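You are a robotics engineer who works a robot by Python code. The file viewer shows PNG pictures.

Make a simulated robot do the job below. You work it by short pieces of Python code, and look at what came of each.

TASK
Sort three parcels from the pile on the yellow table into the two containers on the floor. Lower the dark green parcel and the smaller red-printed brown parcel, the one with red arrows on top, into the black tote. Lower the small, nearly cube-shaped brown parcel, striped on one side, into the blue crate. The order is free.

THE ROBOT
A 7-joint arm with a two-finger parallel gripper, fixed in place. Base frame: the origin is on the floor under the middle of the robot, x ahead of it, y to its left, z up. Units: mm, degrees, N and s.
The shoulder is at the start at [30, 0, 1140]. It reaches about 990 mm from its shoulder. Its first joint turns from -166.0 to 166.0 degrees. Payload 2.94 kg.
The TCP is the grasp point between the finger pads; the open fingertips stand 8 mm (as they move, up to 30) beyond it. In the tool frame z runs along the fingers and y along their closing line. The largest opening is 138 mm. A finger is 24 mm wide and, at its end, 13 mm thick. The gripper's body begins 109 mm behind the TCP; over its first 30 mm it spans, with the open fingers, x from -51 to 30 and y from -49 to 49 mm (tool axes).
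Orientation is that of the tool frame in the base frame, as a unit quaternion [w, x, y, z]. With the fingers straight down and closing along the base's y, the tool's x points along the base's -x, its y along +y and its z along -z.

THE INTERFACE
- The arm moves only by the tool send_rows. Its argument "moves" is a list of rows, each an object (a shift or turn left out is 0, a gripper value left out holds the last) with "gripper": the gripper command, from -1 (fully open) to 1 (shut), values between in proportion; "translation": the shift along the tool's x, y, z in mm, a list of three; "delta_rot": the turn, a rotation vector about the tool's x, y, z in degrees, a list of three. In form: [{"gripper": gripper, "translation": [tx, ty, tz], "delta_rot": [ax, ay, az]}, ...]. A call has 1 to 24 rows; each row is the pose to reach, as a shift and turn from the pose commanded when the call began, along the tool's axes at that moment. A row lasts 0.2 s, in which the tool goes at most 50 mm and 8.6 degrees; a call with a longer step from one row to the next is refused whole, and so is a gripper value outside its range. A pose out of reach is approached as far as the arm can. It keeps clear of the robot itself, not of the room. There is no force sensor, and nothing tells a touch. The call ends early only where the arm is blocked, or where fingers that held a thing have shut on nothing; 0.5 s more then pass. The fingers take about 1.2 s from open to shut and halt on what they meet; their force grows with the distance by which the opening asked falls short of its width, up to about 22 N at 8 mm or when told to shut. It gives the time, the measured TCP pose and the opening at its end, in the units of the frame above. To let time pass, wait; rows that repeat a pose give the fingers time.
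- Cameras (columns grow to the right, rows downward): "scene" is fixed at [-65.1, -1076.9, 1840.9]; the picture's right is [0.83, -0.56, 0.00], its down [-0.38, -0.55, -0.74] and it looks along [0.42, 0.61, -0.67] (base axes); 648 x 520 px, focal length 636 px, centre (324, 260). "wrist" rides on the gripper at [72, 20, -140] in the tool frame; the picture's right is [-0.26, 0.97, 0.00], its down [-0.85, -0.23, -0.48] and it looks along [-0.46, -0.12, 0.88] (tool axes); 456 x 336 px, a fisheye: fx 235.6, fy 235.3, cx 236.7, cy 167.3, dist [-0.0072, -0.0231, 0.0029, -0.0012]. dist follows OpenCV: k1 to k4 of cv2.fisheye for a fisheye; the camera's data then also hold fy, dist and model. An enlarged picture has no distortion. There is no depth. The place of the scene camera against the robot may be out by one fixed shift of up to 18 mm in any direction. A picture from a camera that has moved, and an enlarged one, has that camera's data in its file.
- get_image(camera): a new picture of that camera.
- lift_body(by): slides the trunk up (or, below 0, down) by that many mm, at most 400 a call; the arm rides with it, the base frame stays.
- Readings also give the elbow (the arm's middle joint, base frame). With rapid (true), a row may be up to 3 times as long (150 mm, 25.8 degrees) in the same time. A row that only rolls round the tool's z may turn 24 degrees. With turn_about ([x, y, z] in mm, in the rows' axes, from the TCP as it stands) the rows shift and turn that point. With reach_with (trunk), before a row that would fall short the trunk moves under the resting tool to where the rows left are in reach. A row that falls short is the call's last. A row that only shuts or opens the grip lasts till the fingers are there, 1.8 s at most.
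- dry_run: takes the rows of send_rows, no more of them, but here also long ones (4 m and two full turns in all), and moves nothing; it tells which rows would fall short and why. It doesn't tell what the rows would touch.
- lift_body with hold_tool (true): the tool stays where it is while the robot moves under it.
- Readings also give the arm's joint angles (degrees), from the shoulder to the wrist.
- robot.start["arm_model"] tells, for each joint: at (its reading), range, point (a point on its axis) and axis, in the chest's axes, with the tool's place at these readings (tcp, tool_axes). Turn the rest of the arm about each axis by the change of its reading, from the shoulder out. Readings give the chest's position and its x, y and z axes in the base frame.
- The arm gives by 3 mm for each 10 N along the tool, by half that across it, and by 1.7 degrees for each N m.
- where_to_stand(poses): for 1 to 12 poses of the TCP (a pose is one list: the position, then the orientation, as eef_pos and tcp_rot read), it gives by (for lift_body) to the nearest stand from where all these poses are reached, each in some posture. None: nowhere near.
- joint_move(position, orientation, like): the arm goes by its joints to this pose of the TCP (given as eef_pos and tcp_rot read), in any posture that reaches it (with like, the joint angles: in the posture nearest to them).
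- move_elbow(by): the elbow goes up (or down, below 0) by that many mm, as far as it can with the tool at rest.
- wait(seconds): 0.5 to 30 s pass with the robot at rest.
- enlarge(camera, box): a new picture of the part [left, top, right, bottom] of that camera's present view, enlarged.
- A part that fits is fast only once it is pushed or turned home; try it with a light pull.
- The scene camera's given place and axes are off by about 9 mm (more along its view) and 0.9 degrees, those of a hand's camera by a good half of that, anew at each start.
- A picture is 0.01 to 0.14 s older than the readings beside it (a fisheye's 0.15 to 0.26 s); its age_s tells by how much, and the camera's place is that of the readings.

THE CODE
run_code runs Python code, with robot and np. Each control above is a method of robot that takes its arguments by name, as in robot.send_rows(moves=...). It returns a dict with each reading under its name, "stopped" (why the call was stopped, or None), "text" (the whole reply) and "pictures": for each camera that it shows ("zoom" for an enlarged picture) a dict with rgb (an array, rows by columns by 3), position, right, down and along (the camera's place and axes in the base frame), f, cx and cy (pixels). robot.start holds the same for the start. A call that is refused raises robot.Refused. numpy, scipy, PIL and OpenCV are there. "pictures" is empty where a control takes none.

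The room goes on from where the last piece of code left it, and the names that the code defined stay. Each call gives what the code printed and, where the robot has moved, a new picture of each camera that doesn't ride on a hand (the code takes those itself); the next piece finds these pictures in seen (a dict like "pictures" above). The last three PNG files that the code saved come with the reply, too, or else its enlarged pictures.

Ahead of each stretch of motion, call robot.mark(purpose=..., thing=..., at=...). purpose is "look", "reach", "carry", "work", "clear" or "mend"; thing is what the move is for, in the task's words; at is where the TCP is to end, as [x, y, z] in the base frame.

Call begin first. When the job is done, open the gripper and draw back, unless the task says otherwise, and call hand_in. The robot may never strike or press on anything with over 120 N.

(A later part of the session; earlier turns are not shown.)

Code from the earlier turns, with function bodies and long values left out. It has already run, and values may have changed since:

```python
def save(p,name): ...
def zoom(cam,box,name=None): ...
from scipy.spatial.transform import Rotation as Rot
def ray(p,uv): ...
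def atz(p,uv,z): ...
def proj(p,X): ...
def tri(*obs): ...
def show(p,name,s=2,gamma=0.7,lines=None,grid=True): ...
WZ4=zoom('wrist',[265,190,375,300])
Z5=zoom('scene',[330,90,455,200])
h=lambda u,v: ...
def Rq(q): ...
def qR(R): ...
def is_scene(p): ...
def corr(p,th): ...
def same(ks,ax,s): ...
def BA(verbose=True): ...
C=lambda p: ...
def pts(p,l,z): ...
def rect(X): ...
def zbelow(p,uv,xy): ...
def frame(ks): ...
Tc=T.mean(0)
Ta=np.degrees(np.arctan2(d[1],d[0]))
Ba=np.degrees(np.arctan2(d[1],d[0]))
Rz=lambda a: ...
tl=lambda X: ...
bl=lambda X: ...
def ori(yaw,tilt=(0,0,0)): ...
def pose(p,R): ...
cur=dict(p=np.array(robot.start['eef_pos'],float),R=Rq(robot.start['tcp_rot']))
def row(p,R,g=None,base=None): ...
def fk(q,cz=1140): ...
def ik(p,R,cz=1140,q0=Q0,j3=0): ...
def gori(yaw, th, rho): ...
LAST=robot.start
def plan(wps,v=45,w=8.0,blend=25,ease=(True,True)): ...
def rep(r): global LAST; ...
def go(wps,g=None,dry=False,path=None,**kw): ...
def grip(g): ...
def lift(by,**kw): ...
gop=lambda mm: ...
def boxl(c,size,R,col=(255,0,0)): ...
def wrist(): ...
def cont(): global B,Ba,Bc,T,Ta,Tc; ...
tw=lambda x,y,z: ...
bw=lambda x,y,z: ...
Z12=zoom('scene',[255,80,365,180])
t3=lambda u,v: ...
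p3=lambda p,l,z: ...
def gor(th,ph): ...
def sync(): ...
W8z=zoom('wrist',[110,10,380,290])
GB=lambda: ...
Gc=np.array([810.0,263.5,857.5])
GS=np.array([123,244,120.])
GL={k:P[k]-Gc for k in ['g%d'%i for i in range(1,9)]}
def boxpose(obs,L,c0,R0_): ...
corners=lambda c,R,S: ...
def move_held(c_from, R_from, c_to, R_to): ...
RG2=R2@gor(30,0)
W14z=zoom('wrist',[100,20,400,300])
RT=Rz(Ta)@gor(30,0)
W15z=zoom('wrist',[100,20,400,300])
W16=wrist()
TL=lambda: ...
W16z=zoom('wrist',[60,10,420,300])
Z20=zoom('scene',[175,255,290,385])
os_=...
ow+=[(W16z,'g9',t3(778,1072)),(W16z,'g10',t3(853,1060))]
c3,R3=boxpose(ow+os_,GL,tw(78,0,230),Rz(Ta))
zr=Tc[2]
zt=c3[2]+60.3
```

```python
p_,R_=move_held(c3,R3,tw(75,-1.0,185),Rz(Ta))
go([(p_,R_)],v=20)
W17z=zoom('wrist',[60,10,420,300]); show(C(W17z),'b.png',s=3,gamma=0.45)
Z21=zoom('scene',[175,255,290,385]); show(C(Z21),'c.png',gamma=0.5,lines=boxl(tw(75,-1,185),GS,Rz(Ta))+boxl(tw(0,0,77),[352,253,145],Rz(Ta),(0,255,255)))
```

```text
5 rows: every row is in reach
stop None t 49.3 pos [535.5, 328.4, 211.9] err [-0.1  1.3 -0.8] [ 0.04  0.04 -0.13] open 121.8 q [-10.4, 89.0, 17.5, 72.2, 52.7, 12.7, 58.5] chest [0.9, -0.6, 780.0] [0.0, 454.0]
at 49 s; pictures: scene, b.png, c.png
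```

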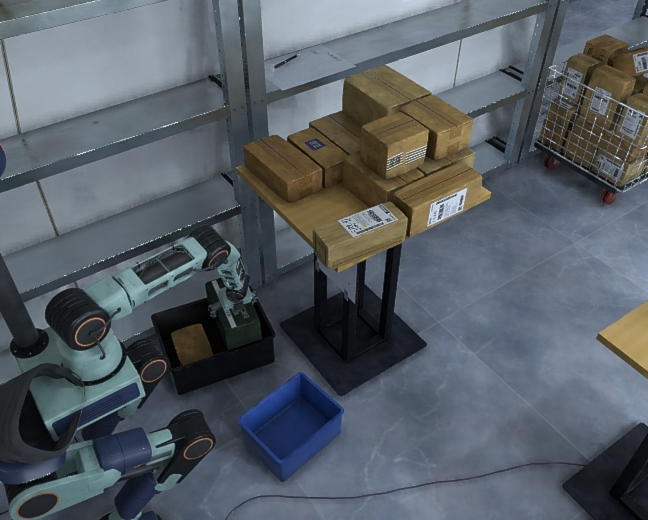

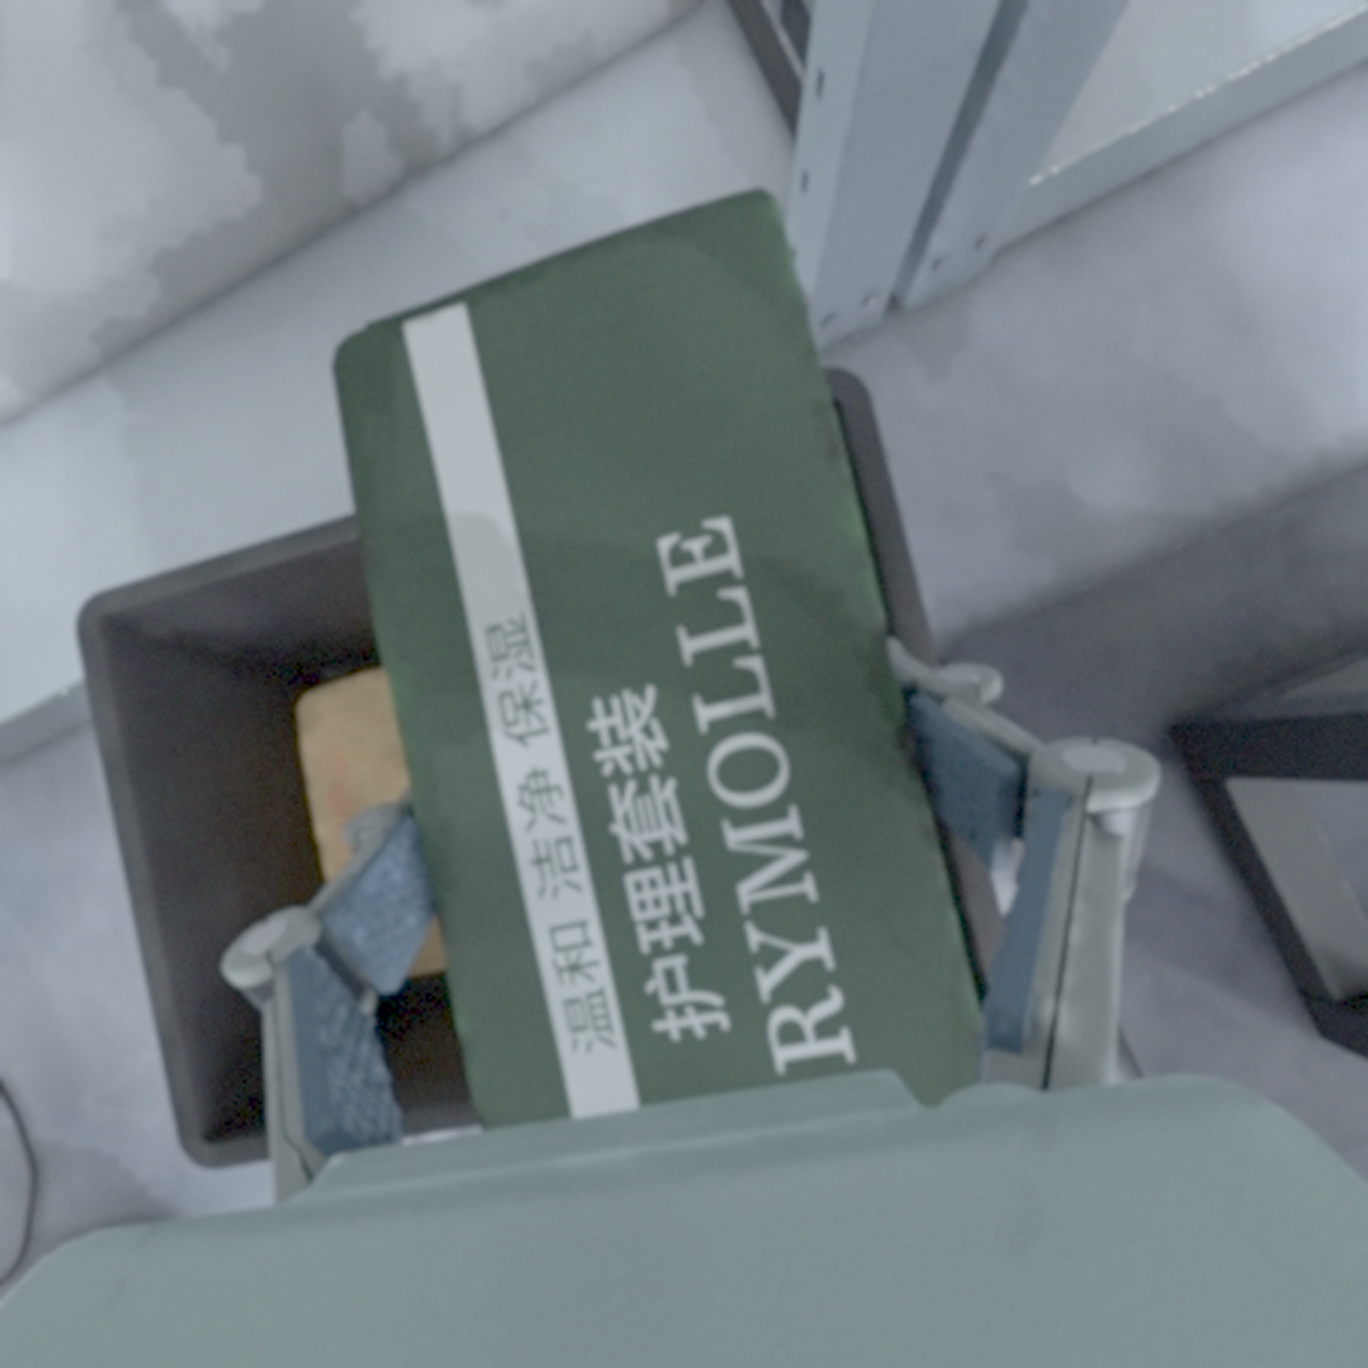

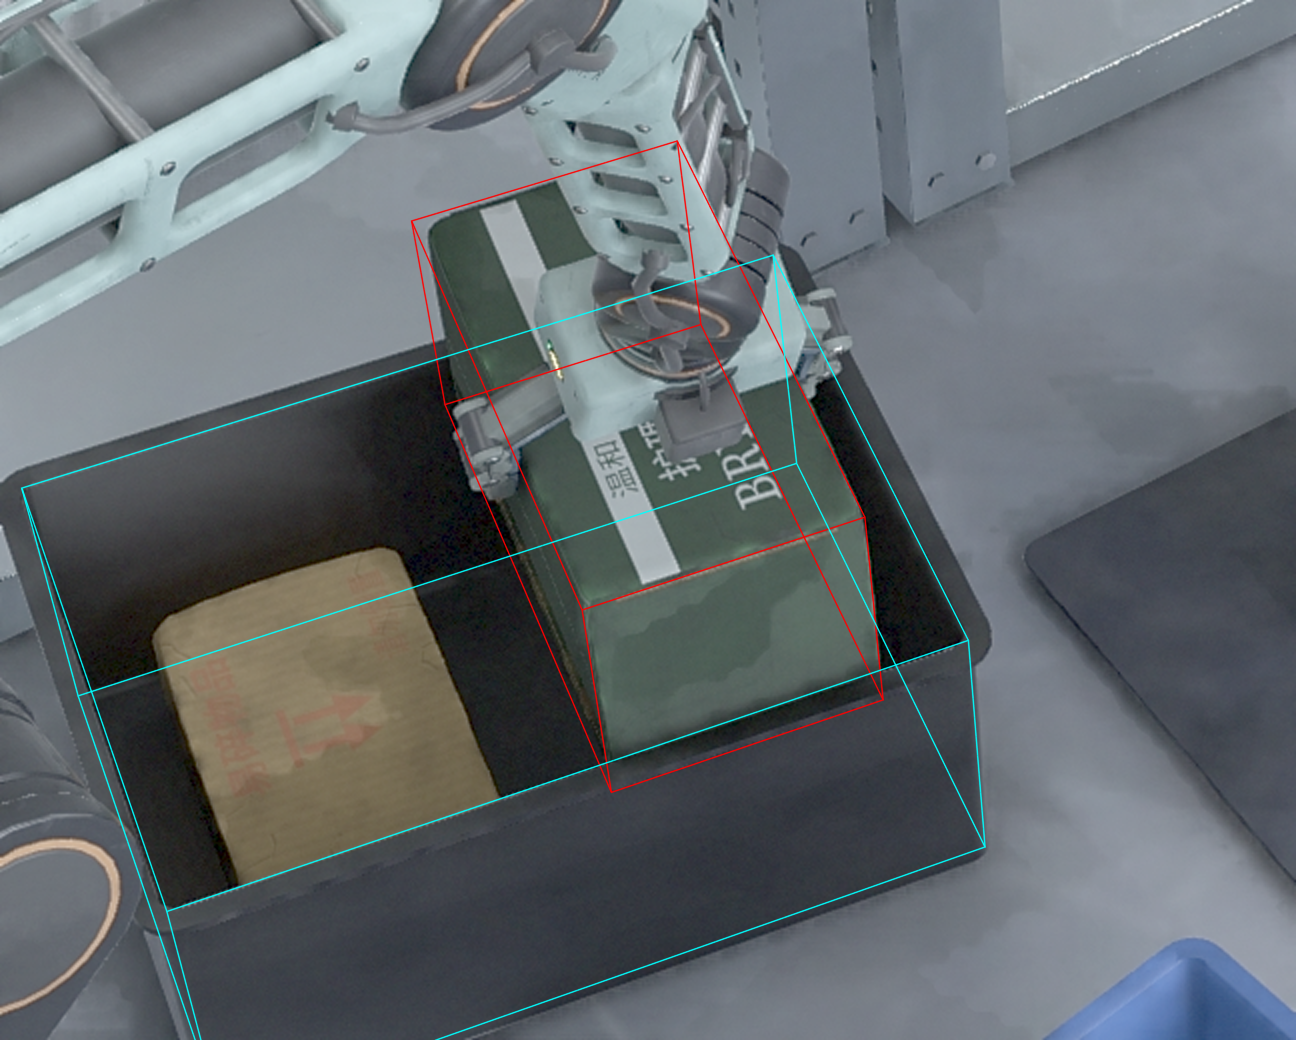

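```python
p_=cur['p']+[0,-0.3,-118]
robot.mark(purpose='carry',thing='dark green parcel',at=[float(v) for v in p_])
go([(p_,cur['R'])],v=24)
W18z=zoom('wrist',[60,10,420,300]); show(C(W18z),'b.png',s=3,gamma=0.45)
Z22=zoom('scene',[175,255,290,385]); show(C(Z22),'c.png',gamma=0.5,lines=boxl(tw(75,-1,67),GS,Rz(Ta))+boxl(tw(0,0,77),[352,253,145],Rz(Ta),(0,255,255)))
```

```text
8 rows: every row is in reach
stop None t 51.3 pos [534.2, 326.4, 93.8] err [-1.4 -0.4 -0.9] [ 0.12  0.11 -0.1 ] open 121.8 q [-16.7, 110.2, 11.5, 43.4, 51.3, 21.2, 64.5] chest [0.8, -0.7, 780.1] [0.0, 454.0]
at 51 s; pictures: scene, b.png, c.png
```

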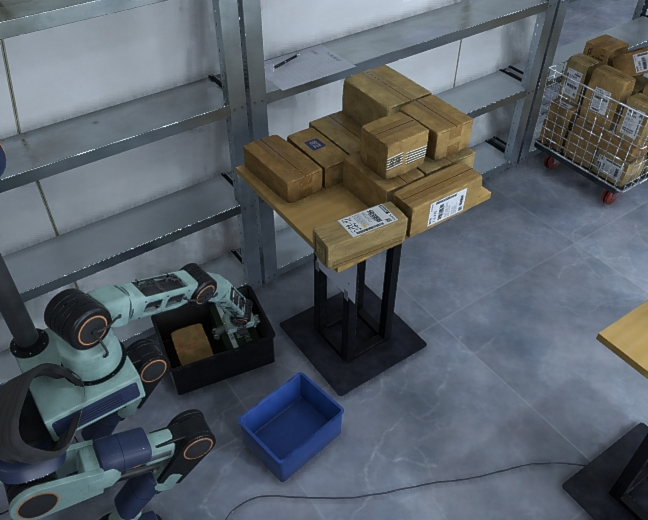

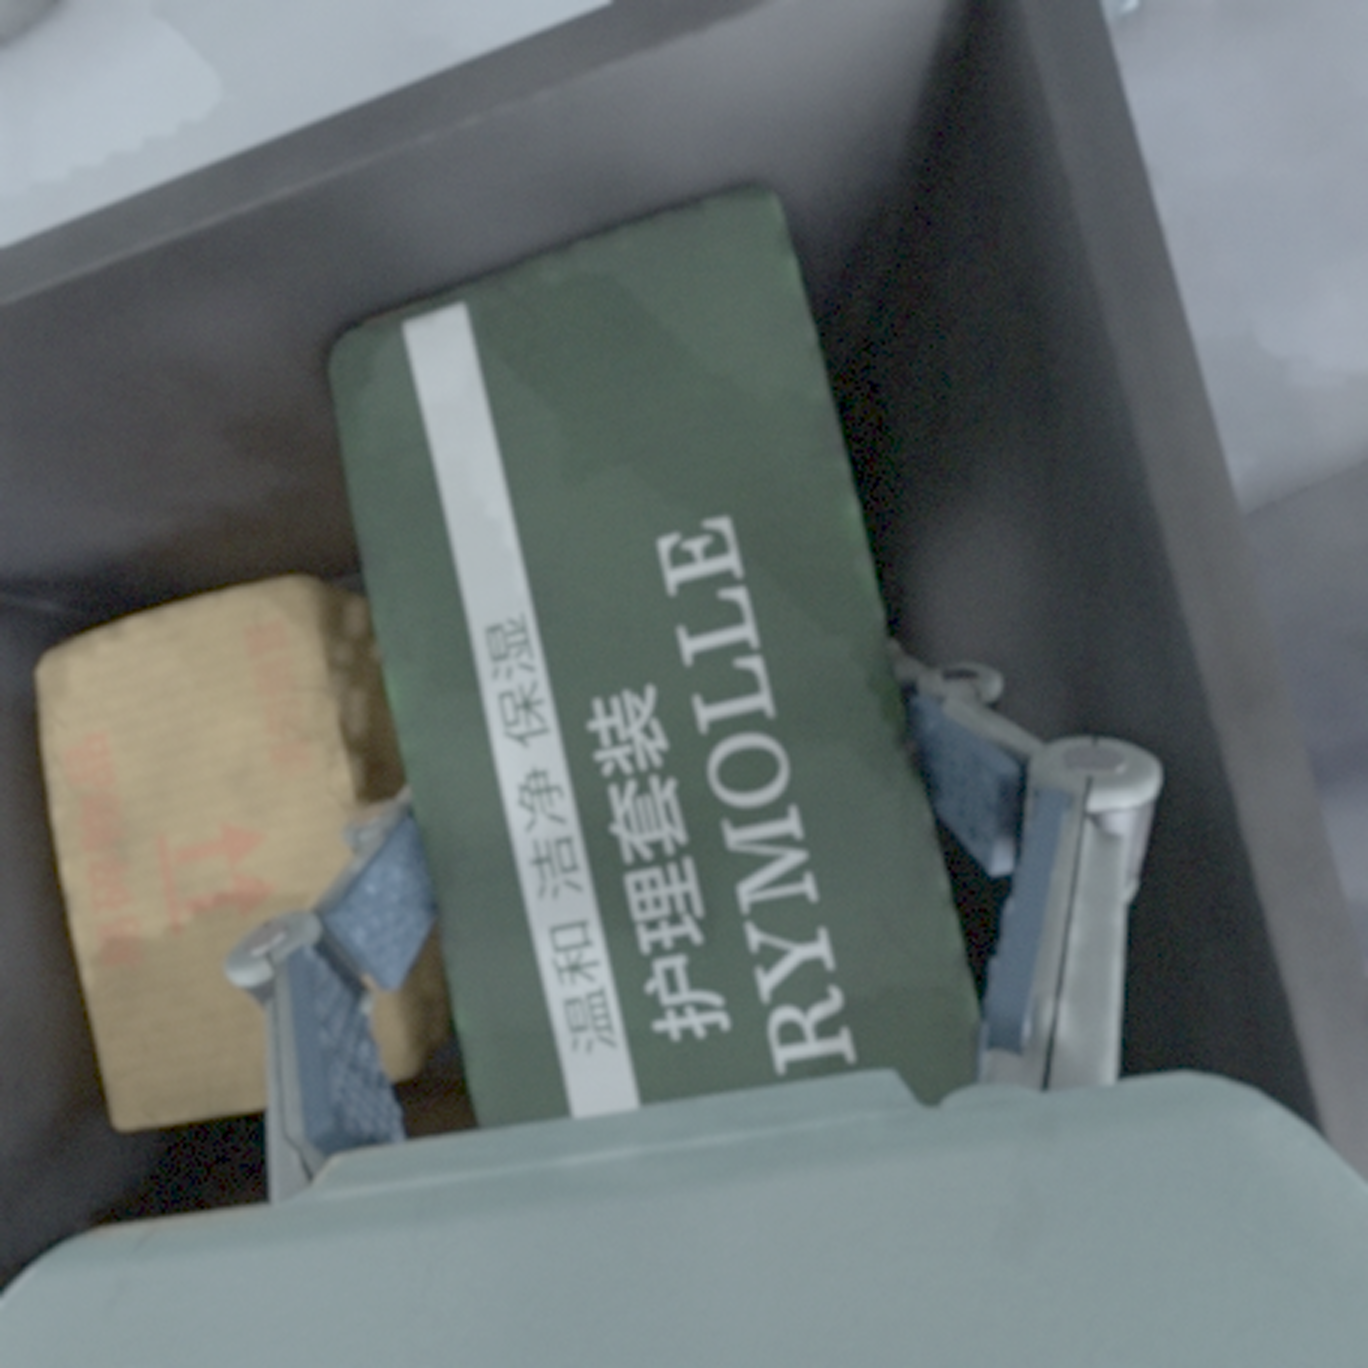

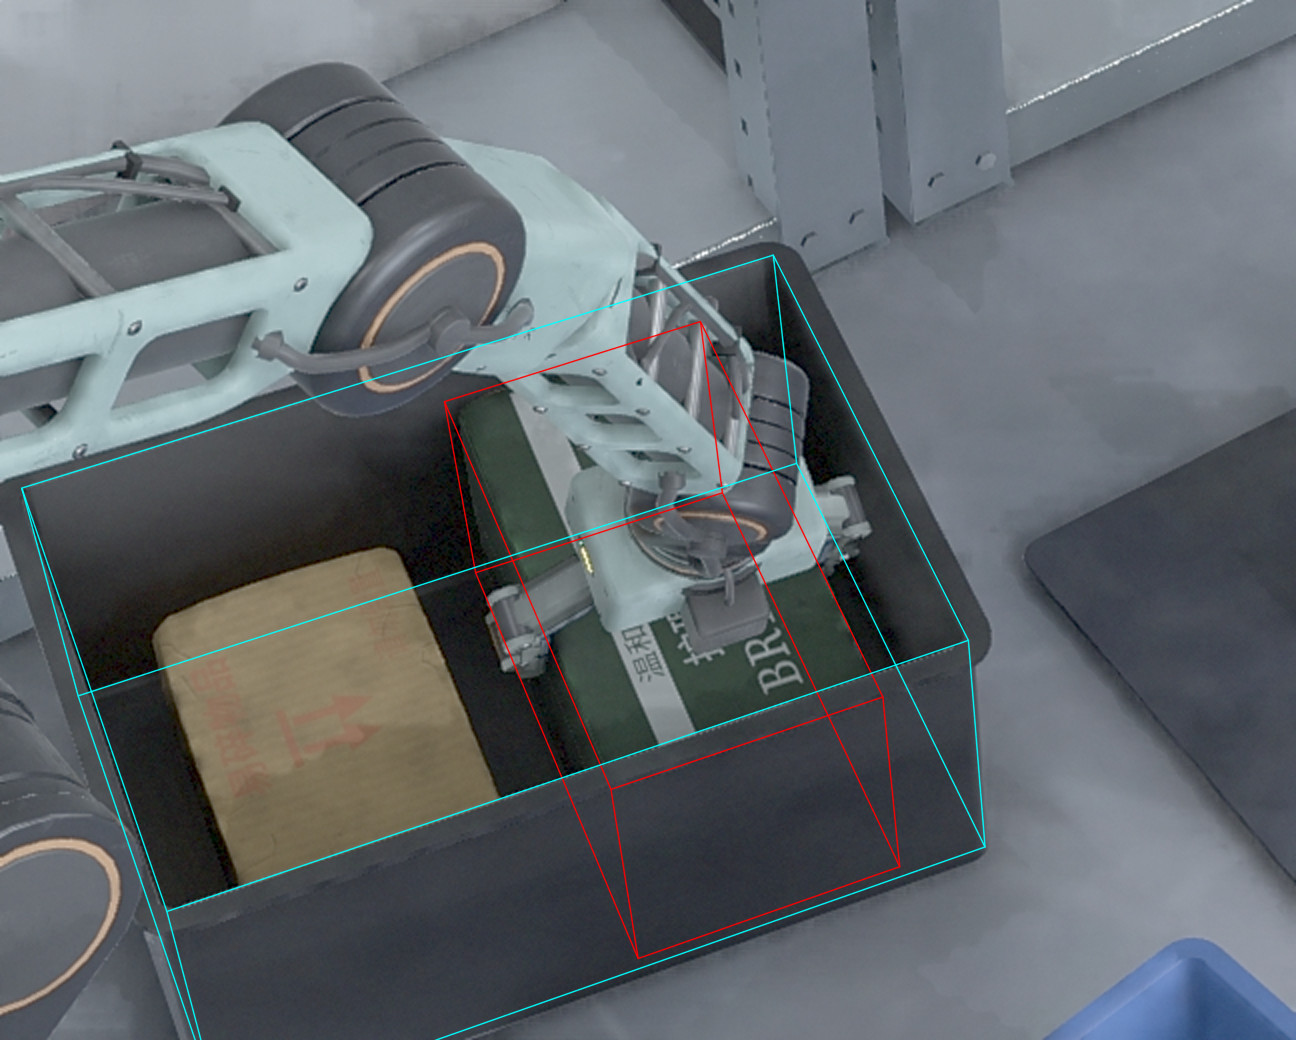

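```python
robot.mark(purpose='clear',thing='dark green parcel',at=[495,170,500])
grip(-1)
W19z=zoom('wrist',[60,10,420,300]); show(C(W19z),'a.png',s=2,gamma=0.45)
go([(cur['p']+[-6,-35,130],Rz(Ta)@gor(25,0)),([495,170,500],ori(-55))])
W20=wrist(); show(C(W20),'b.png',s=3,gamma=0.5,lines=boxl(bw(0,0,68),[250,190,128],Rz(Ba))+TL())
cu=pts(Z5,[(605,530),(992,377),(722,205),(354,350)],935); rect(cu)
rect(pts(WZ4,[(265,470),(298,702),(608,655),(610,415)],935))
print('cube bottom',zbelow(Z5,(590,845),cu[0]))
cor=lambda th,yaw=0:Rz(yaw)@Rot.from_euler('y',-th,degrees=True).as_matrix()@ori(0)
for x in (-16,-6,4):
    print(x,robot.dry_run(moves=[row(bw(20,0,400),cor(30,Ba)),row(bw(x,0,260),cor(43,Ba)),row(bw(x,0,90),cor(43,Ba))])['text'])
```

```text
stop None t 52.0 pos [534.6, 326.5, 94.1] err [-1.  -0.3 -0.6] [ 0.28  0.1  -0.1 ] open 137.7 q [-16.7, 110.3, 11.5, 43.2, 51.3, 21.3, 64.6] chest [0.6, -0.8, 780.1] [0.0, 454.0]
12 rows: every row is in reach
stop None t 54.7 pos [493.5, 170.5, 502.2] err [-1.5  0.5  2.2] [-0.   -0.    0.08] open 137.7 q [-33.6, 41.5, -17.5, 103.3, 18.7, 38.1, 60.5] chest [0.6, -0.9, 780.0] [0.0, 454.0]
[[873.0, -27.0, 935.0], [1012.0, -29.0, 935.0], [1010.0, 86.0, 935.0], [873.0, 85.0, 935.0]] c [942.   28.6 935. ] len [np.float64(138.8), np.float64(115.1), np.float64(137.0), np.float64(111.5)] ang [np.float64(-1.0), np.float64(91.2), np.float64(-179.5), np.float64(-89.7)]
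[[871.0, -29.0, 935.0], [1011.0, -32.0, 935.0], [1012.0, 86.0, 935.0], [874.0, 87.0, 935.0]] c [942.   27.9 935. ] len [np.float64(140.6), np.float64(118.0), np.float64(138.4), np.float64(115.5)] ang [np.float64(-1.3), np.float64(89.6), np.float64(179.8), np.float64(-91.5)]
cube bottom [875.95 -29.16 829.48]
-16 every row is in reach
-6 every row is in reach
4 every row is in reach
at 55 s; pictures: scene, a.png, b.png
```

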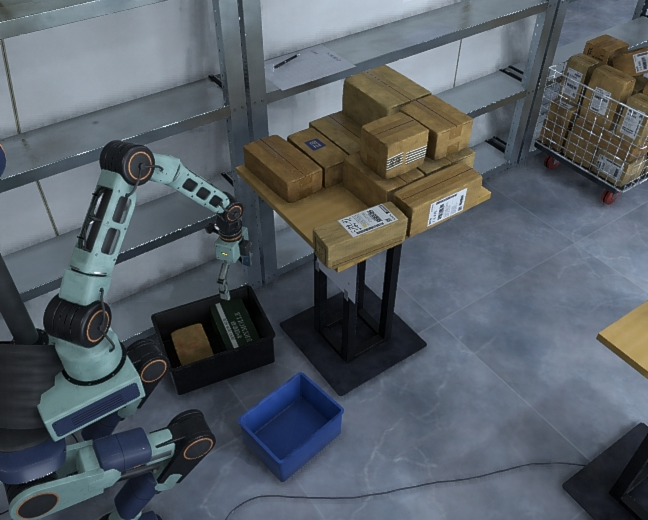

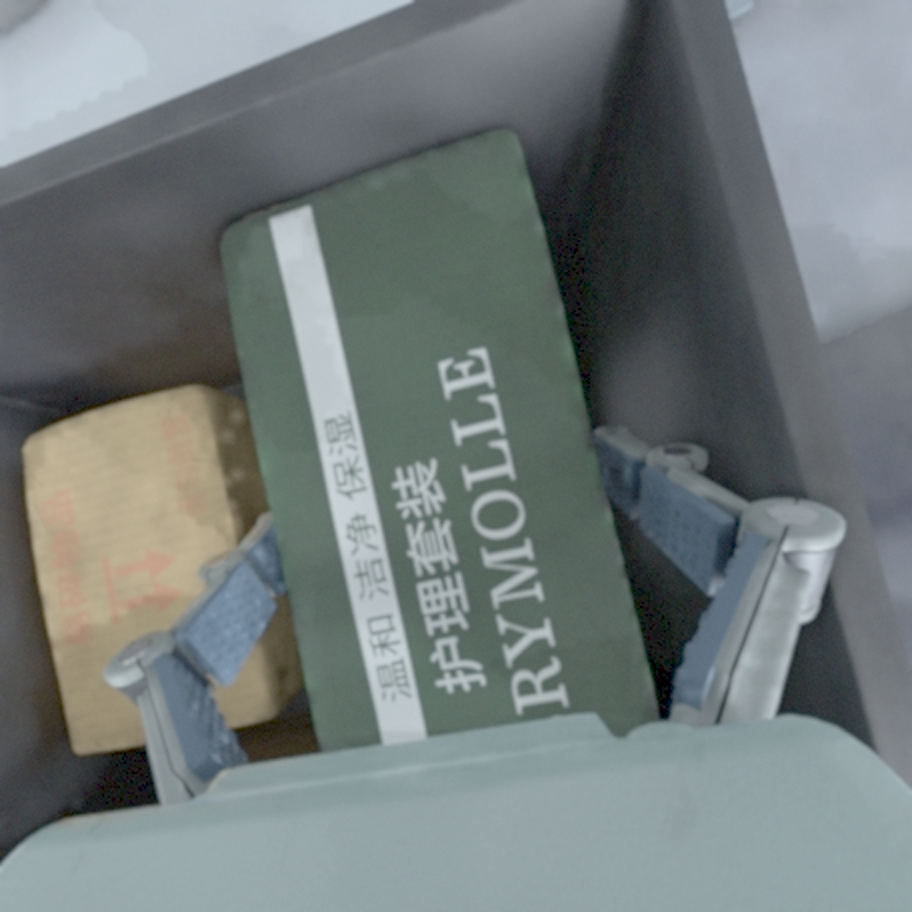

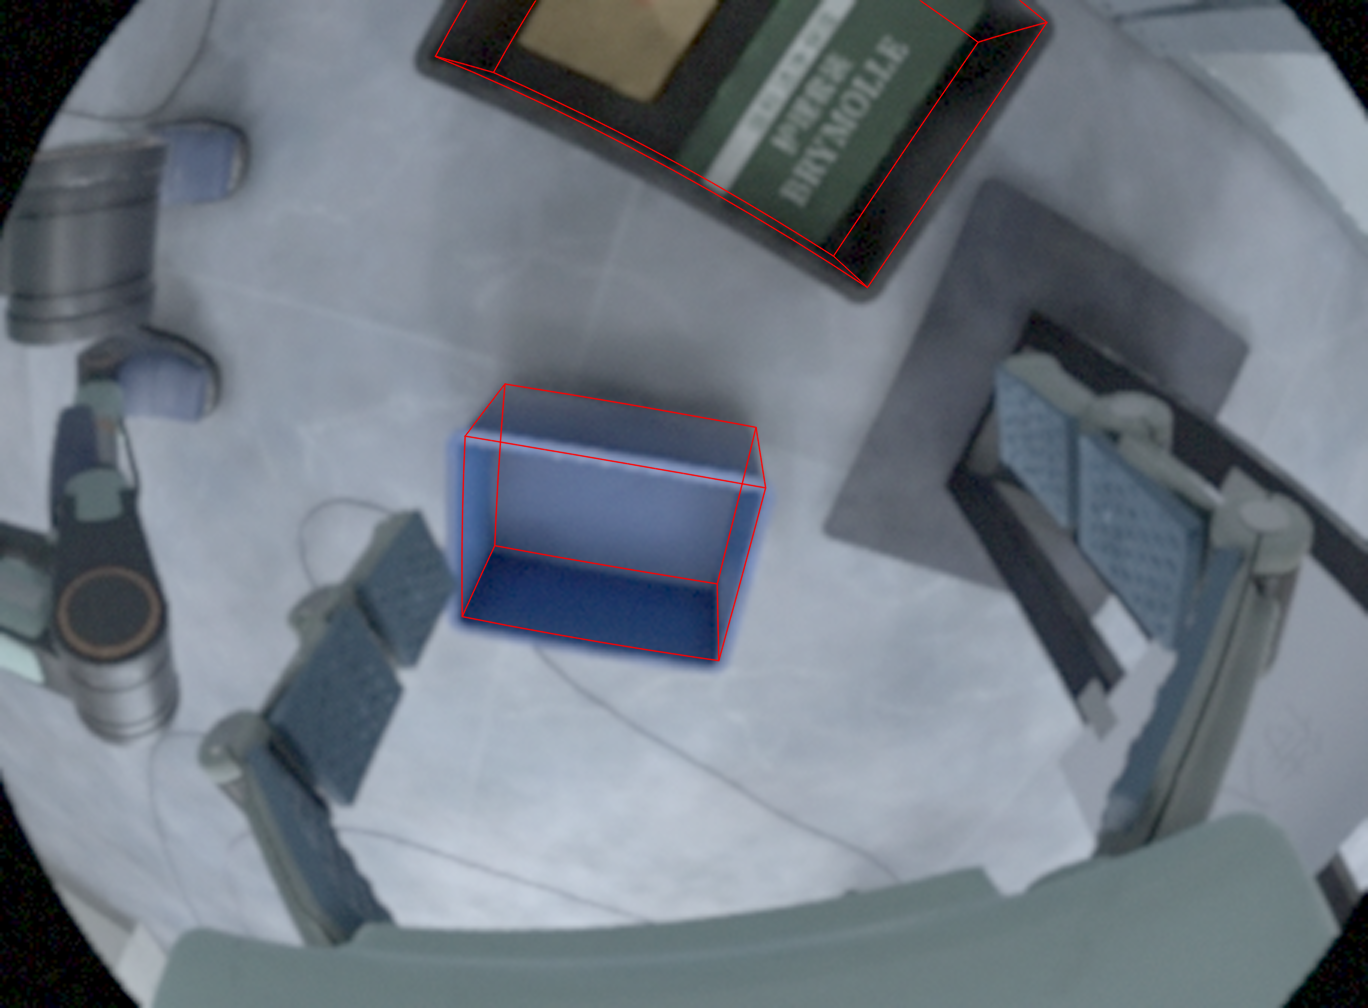

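```python
RC=cor(44,-0.4); pC=np.array([927,28,908.]); aC=RC[:,2]
robot.mark(purpose='reach',thing='small cube-shaped striped brown parcel',at=[float(v) for v in pC])
lift(320); sync()
go([([610,90,950],cor(18,-20)),([790,30,1000],cor(40,-2)),(pC-80*aC,RC)],blend=35)
CS=np.array([140,118,112.]);Cc=np.array([942,28,880.])
W21z=zoom('wrist',[100,20,400,300]); show(C(W21z),'b.png',s=3,gamma=0.7,lines=boxl(Cc,CS,Rz(-0.4)))
Z23=zoom('scene',[300,50,460,200]); show(Z23,'c.png',gamma=0.7)
```

```text
stop None t 59.2 pos [494.1, 170.7, 821.8] err [-0.9  0.7  0.3] [-0.1   0.05  0.08] open 137.7 q [-33.6, 41.6, -17.3, 103.2, 18.5, 38.1, 60.7] chest [0.1, 1.0, 1101.5] [-320.0, 134.0]
14 rows: every row is in reach
stop None t 62.5 pos [871.6, 26.3, 966.1] err [ 0.2 -2.1  0.6] [-0.02  0.06  0.14] open 137.7 q [-4.2, 56.7, -3.7, 56.9, 1.2, 22.5, 2.7] chest [-0.0, 1.0, 1101.4] [-320.0, 134.0]
at 62 s; pictures: scene, b.png, c.png
```

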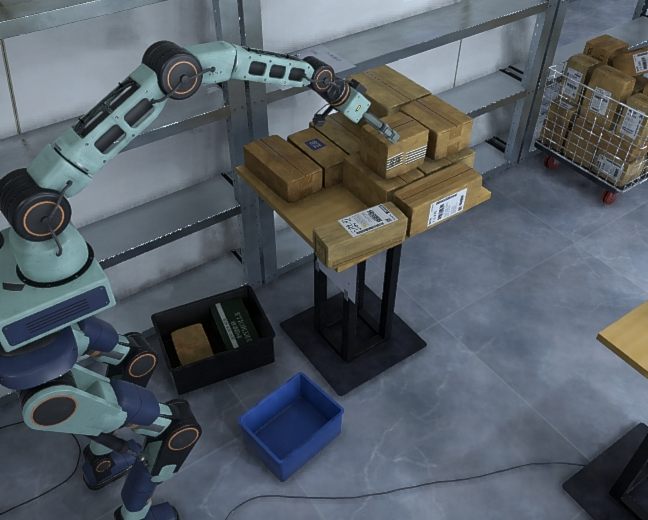

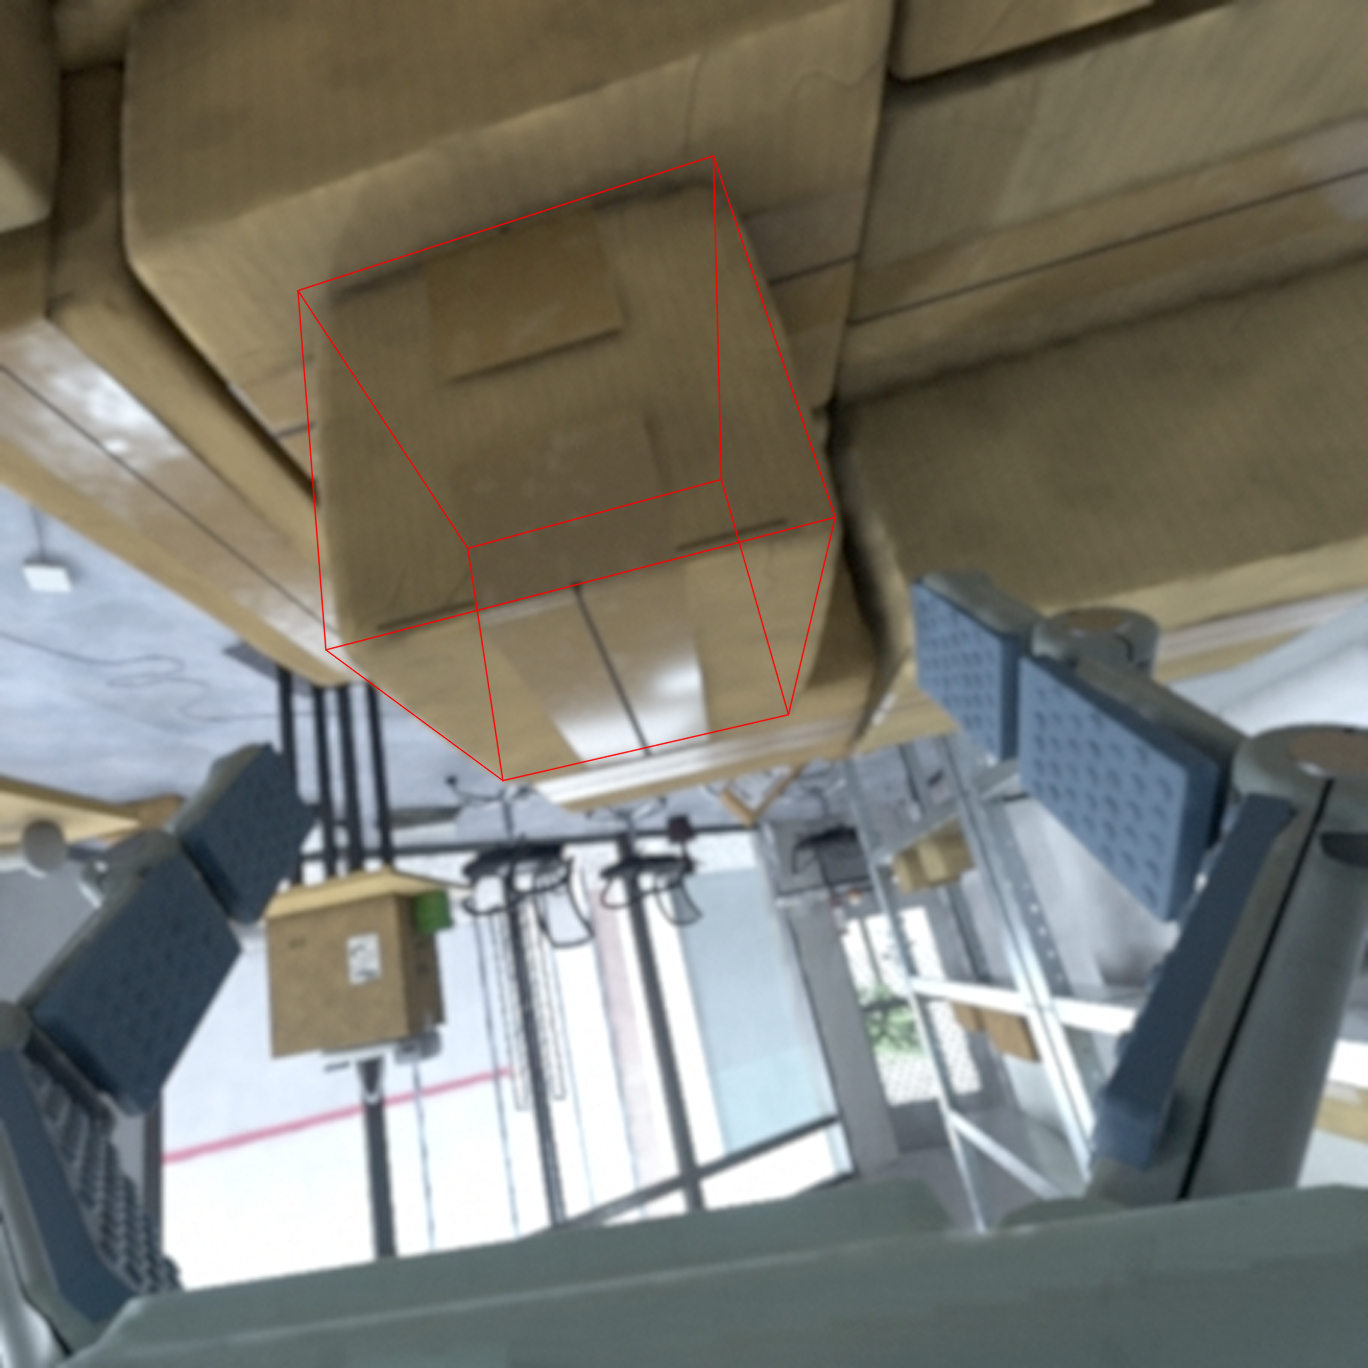

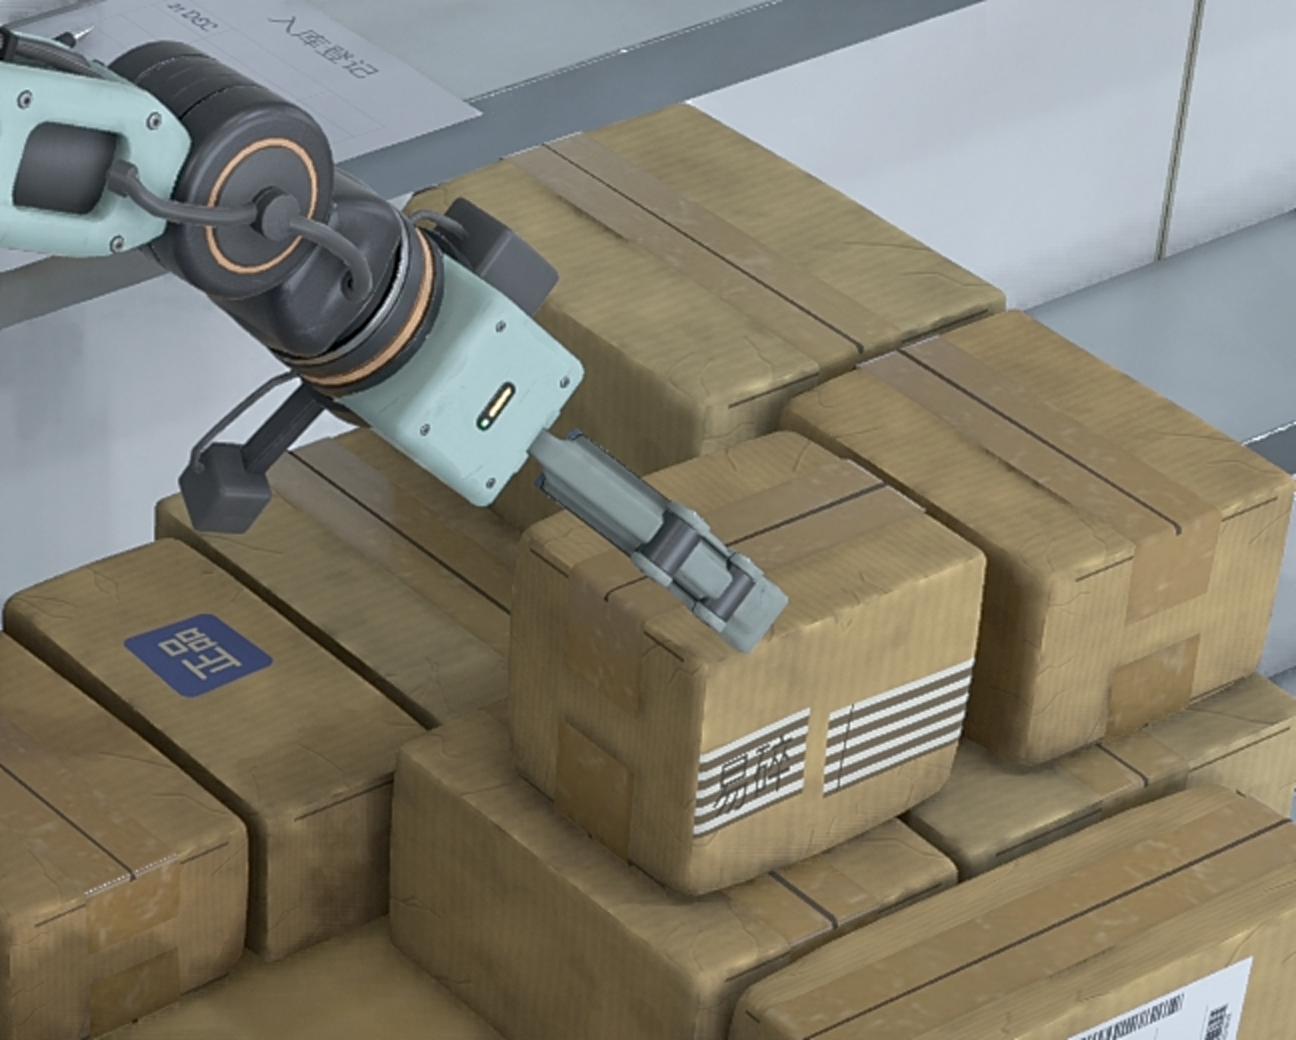

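```python
pC=np.array([927,29.3,907.5])
go([(pC,RC)],v=30)
grip(1)
POSE_C=(np.array(LAST['eef_pos']),Rq(LAST['tcp_rot']))
W22z=zoom('wrist',[100,20,400,300]); show(C(W22z),'a.png',s=2,gamma=0.7,lines=boxl(Cc,CS,Rz(-0.4)))
assert 108<LAST['opening']<124
robot.mark(purpose='carry',thing='small cube-shaped striped brown parcel',at=[float(v) for v in bw(-15,0,88)])
go([([915,29,950],RC),([850,20,960],RC)],v=32,blend=14)
W23z=zoom('wrist',[100,20,400,300]); show(C(W23z),'b.png',s=2,gamma=0.7)
Z24=zoom('scene',[290,50,460,200]); show(Z24,'c.png',gamma=0.7)
```

```text
5 rows: every row is in reach
stop None t 64.0 pos [925.0, 29.1, 907.9] err [-2.  -0.2  0.4] [-0.02  0.06  0.14] open 137.7 q [-3.2, 77.2, -3.7, 25.5, 1.3, 33.4, 3.3] chest [-0.0, 1.0, 1101.4] [-320.0, 134.0]
stop None t 65.2 pos [926.6, 29.8, 907.6] err [-0.4  0.5  0.1] [ 0.09 -0.05  0.19] open 120.0 q [-3.2, 77.2, -3.6, 25.5, 1.3, 33.3, 3.2] chest [-0.0, 1.0, 1101.4] [-320.0, 134.0]
6 rows: every row is in reach
stop None t 66.9 pos [849.9, 19.5, 959.4] err [-0.1 -0.5 -0.6] [0.13 0.06 0.08] open 120.0 q [-3.4, 52.8, -2.9, 65.6, 1.3, 17.8, 1.7] chest [0.6, 1.0, 1101.4] [-320.0, 134.0]
at 67 s; pictures: scene, a.png, b.png, c.png
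```

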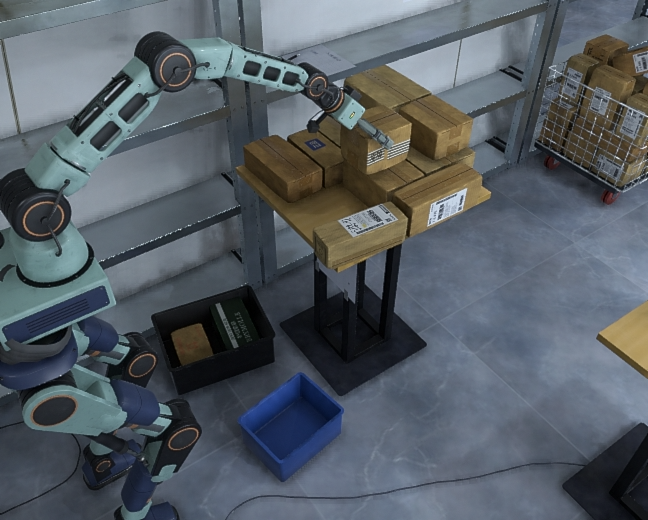

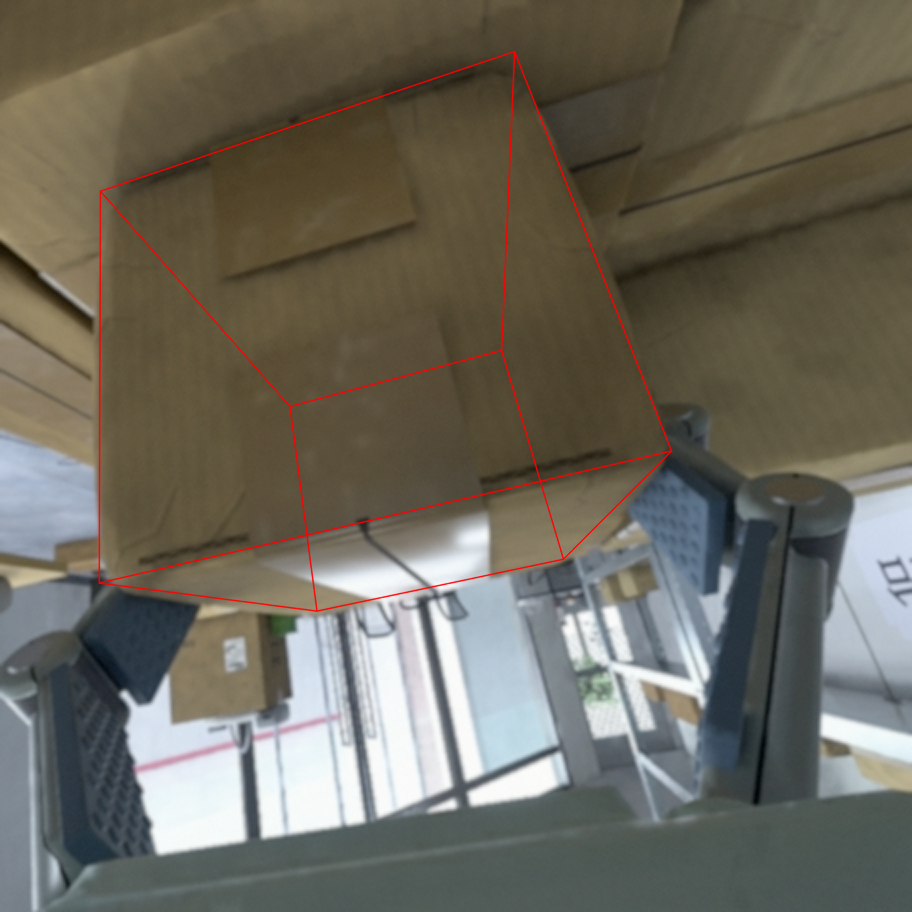

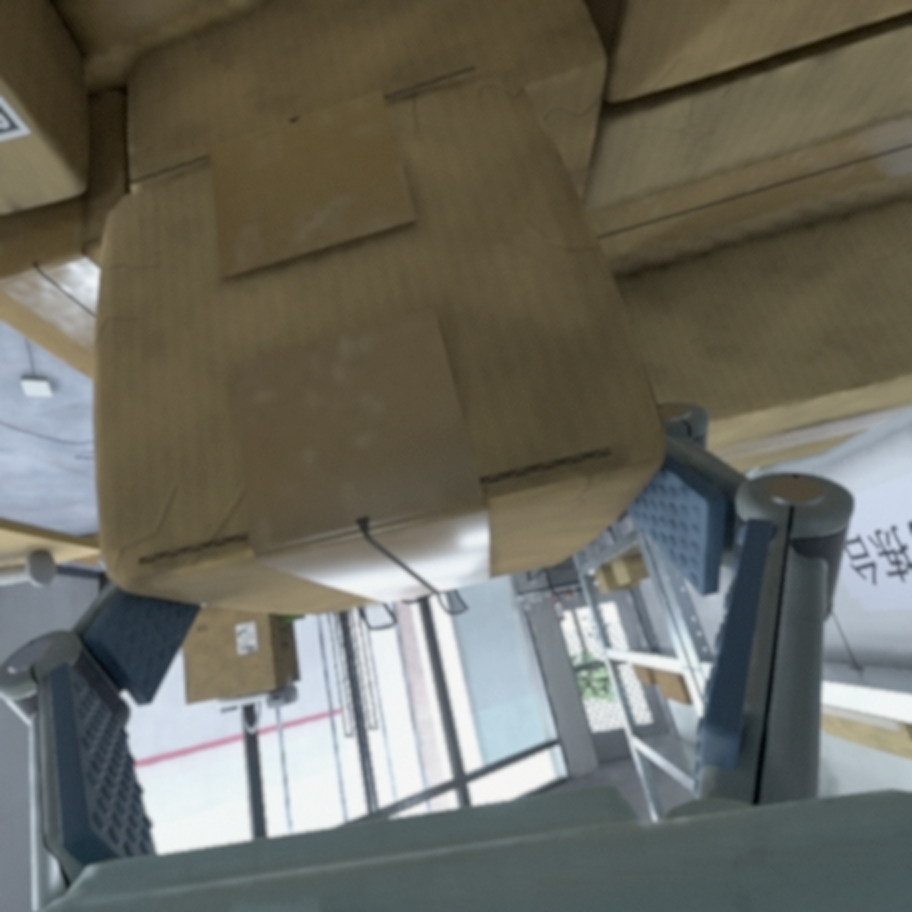

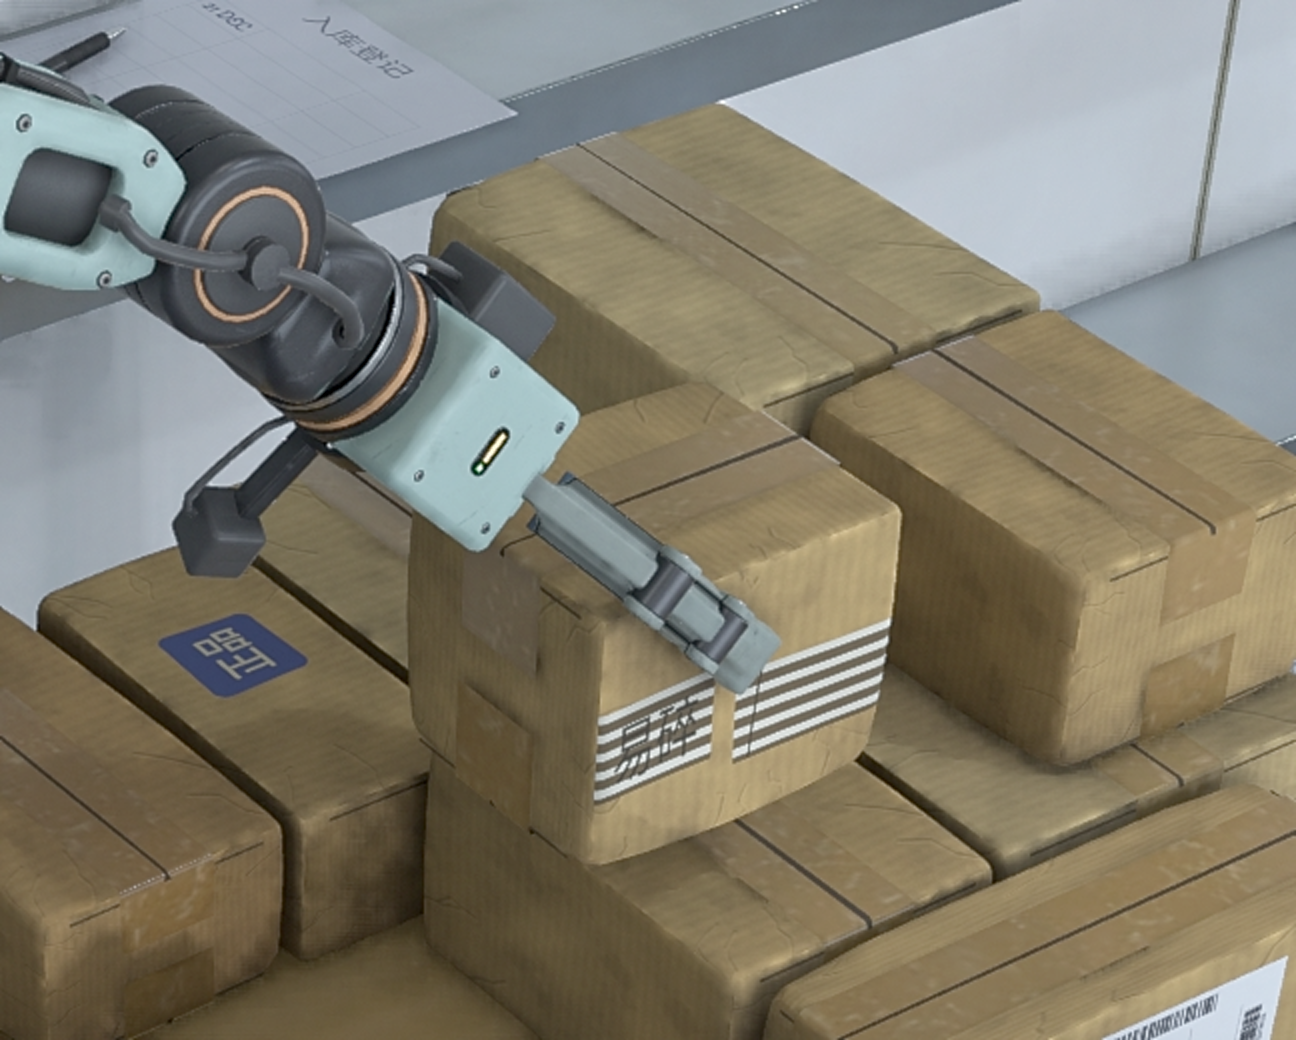

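```python
RB=cor(44,Ba)
go([([478,-100,950],cor(44,6)),(bw(-15,0,640),RB)],v=42,blend=26)
assert LAST['opening']>112
lift(-320); sync()
pm,Rm=np.array(LAST['eef_pos']),Rq(LAST['tcp_rot'])
def held(pm,Rm):
    D=Rm@POSE_C[1].T; return pm+D@(Cc+[0,0.8,0]-POSE_C[0]),D@Rz(-0.2)
c4,R4=held(pm,Rm); print(bl(c4))
BL=lambda:boxl(bw(0,0,68),[250,190,128],Rz(Ba),(255,255,0))
W24=wrist(); show(C(W24),'b.png',s=3,gamma=0.7,lines=BL()+boxl(c4,CS,R4))
Z25=zoom('scene',[150,270,380,500]); show(C(Z25),'c.png',gamma=0.6,lines=BL()+boxl(c4,CS,R4))
go([(bw(-15,0,88),RB)],dry=True);
```

```text
19 rows: every row is in reach
stop None t 71.1 pos [480.8, -112.2, 638.5] err [ 1.2 -0.3 -1.5] [ 0.3  -0.16  0.1 ] open 120.0 q [46.9, 73.9, 16.0, 122.9, -27.2, -47.0, -30.5] chest [0.5, -0.9, 1099.1] [-320.0, 134.0]
stop None t 75.7 pos [479.4, -112.3, 319.8] err [-0.2 -0.4 -0.1] [ 0.3  -0.16  0.1 ] open 120.0 q [47.3, 73.8, 16.2, 123.1, -27.1, -46.9, -30.9] chest [0.7, -0.2, 779.0] [0.0, 454.0]
[  0.3  -1.2 292.2]
8 rows: every row is in reach
at 76 s; pictures: scene, b.png, c.png
```

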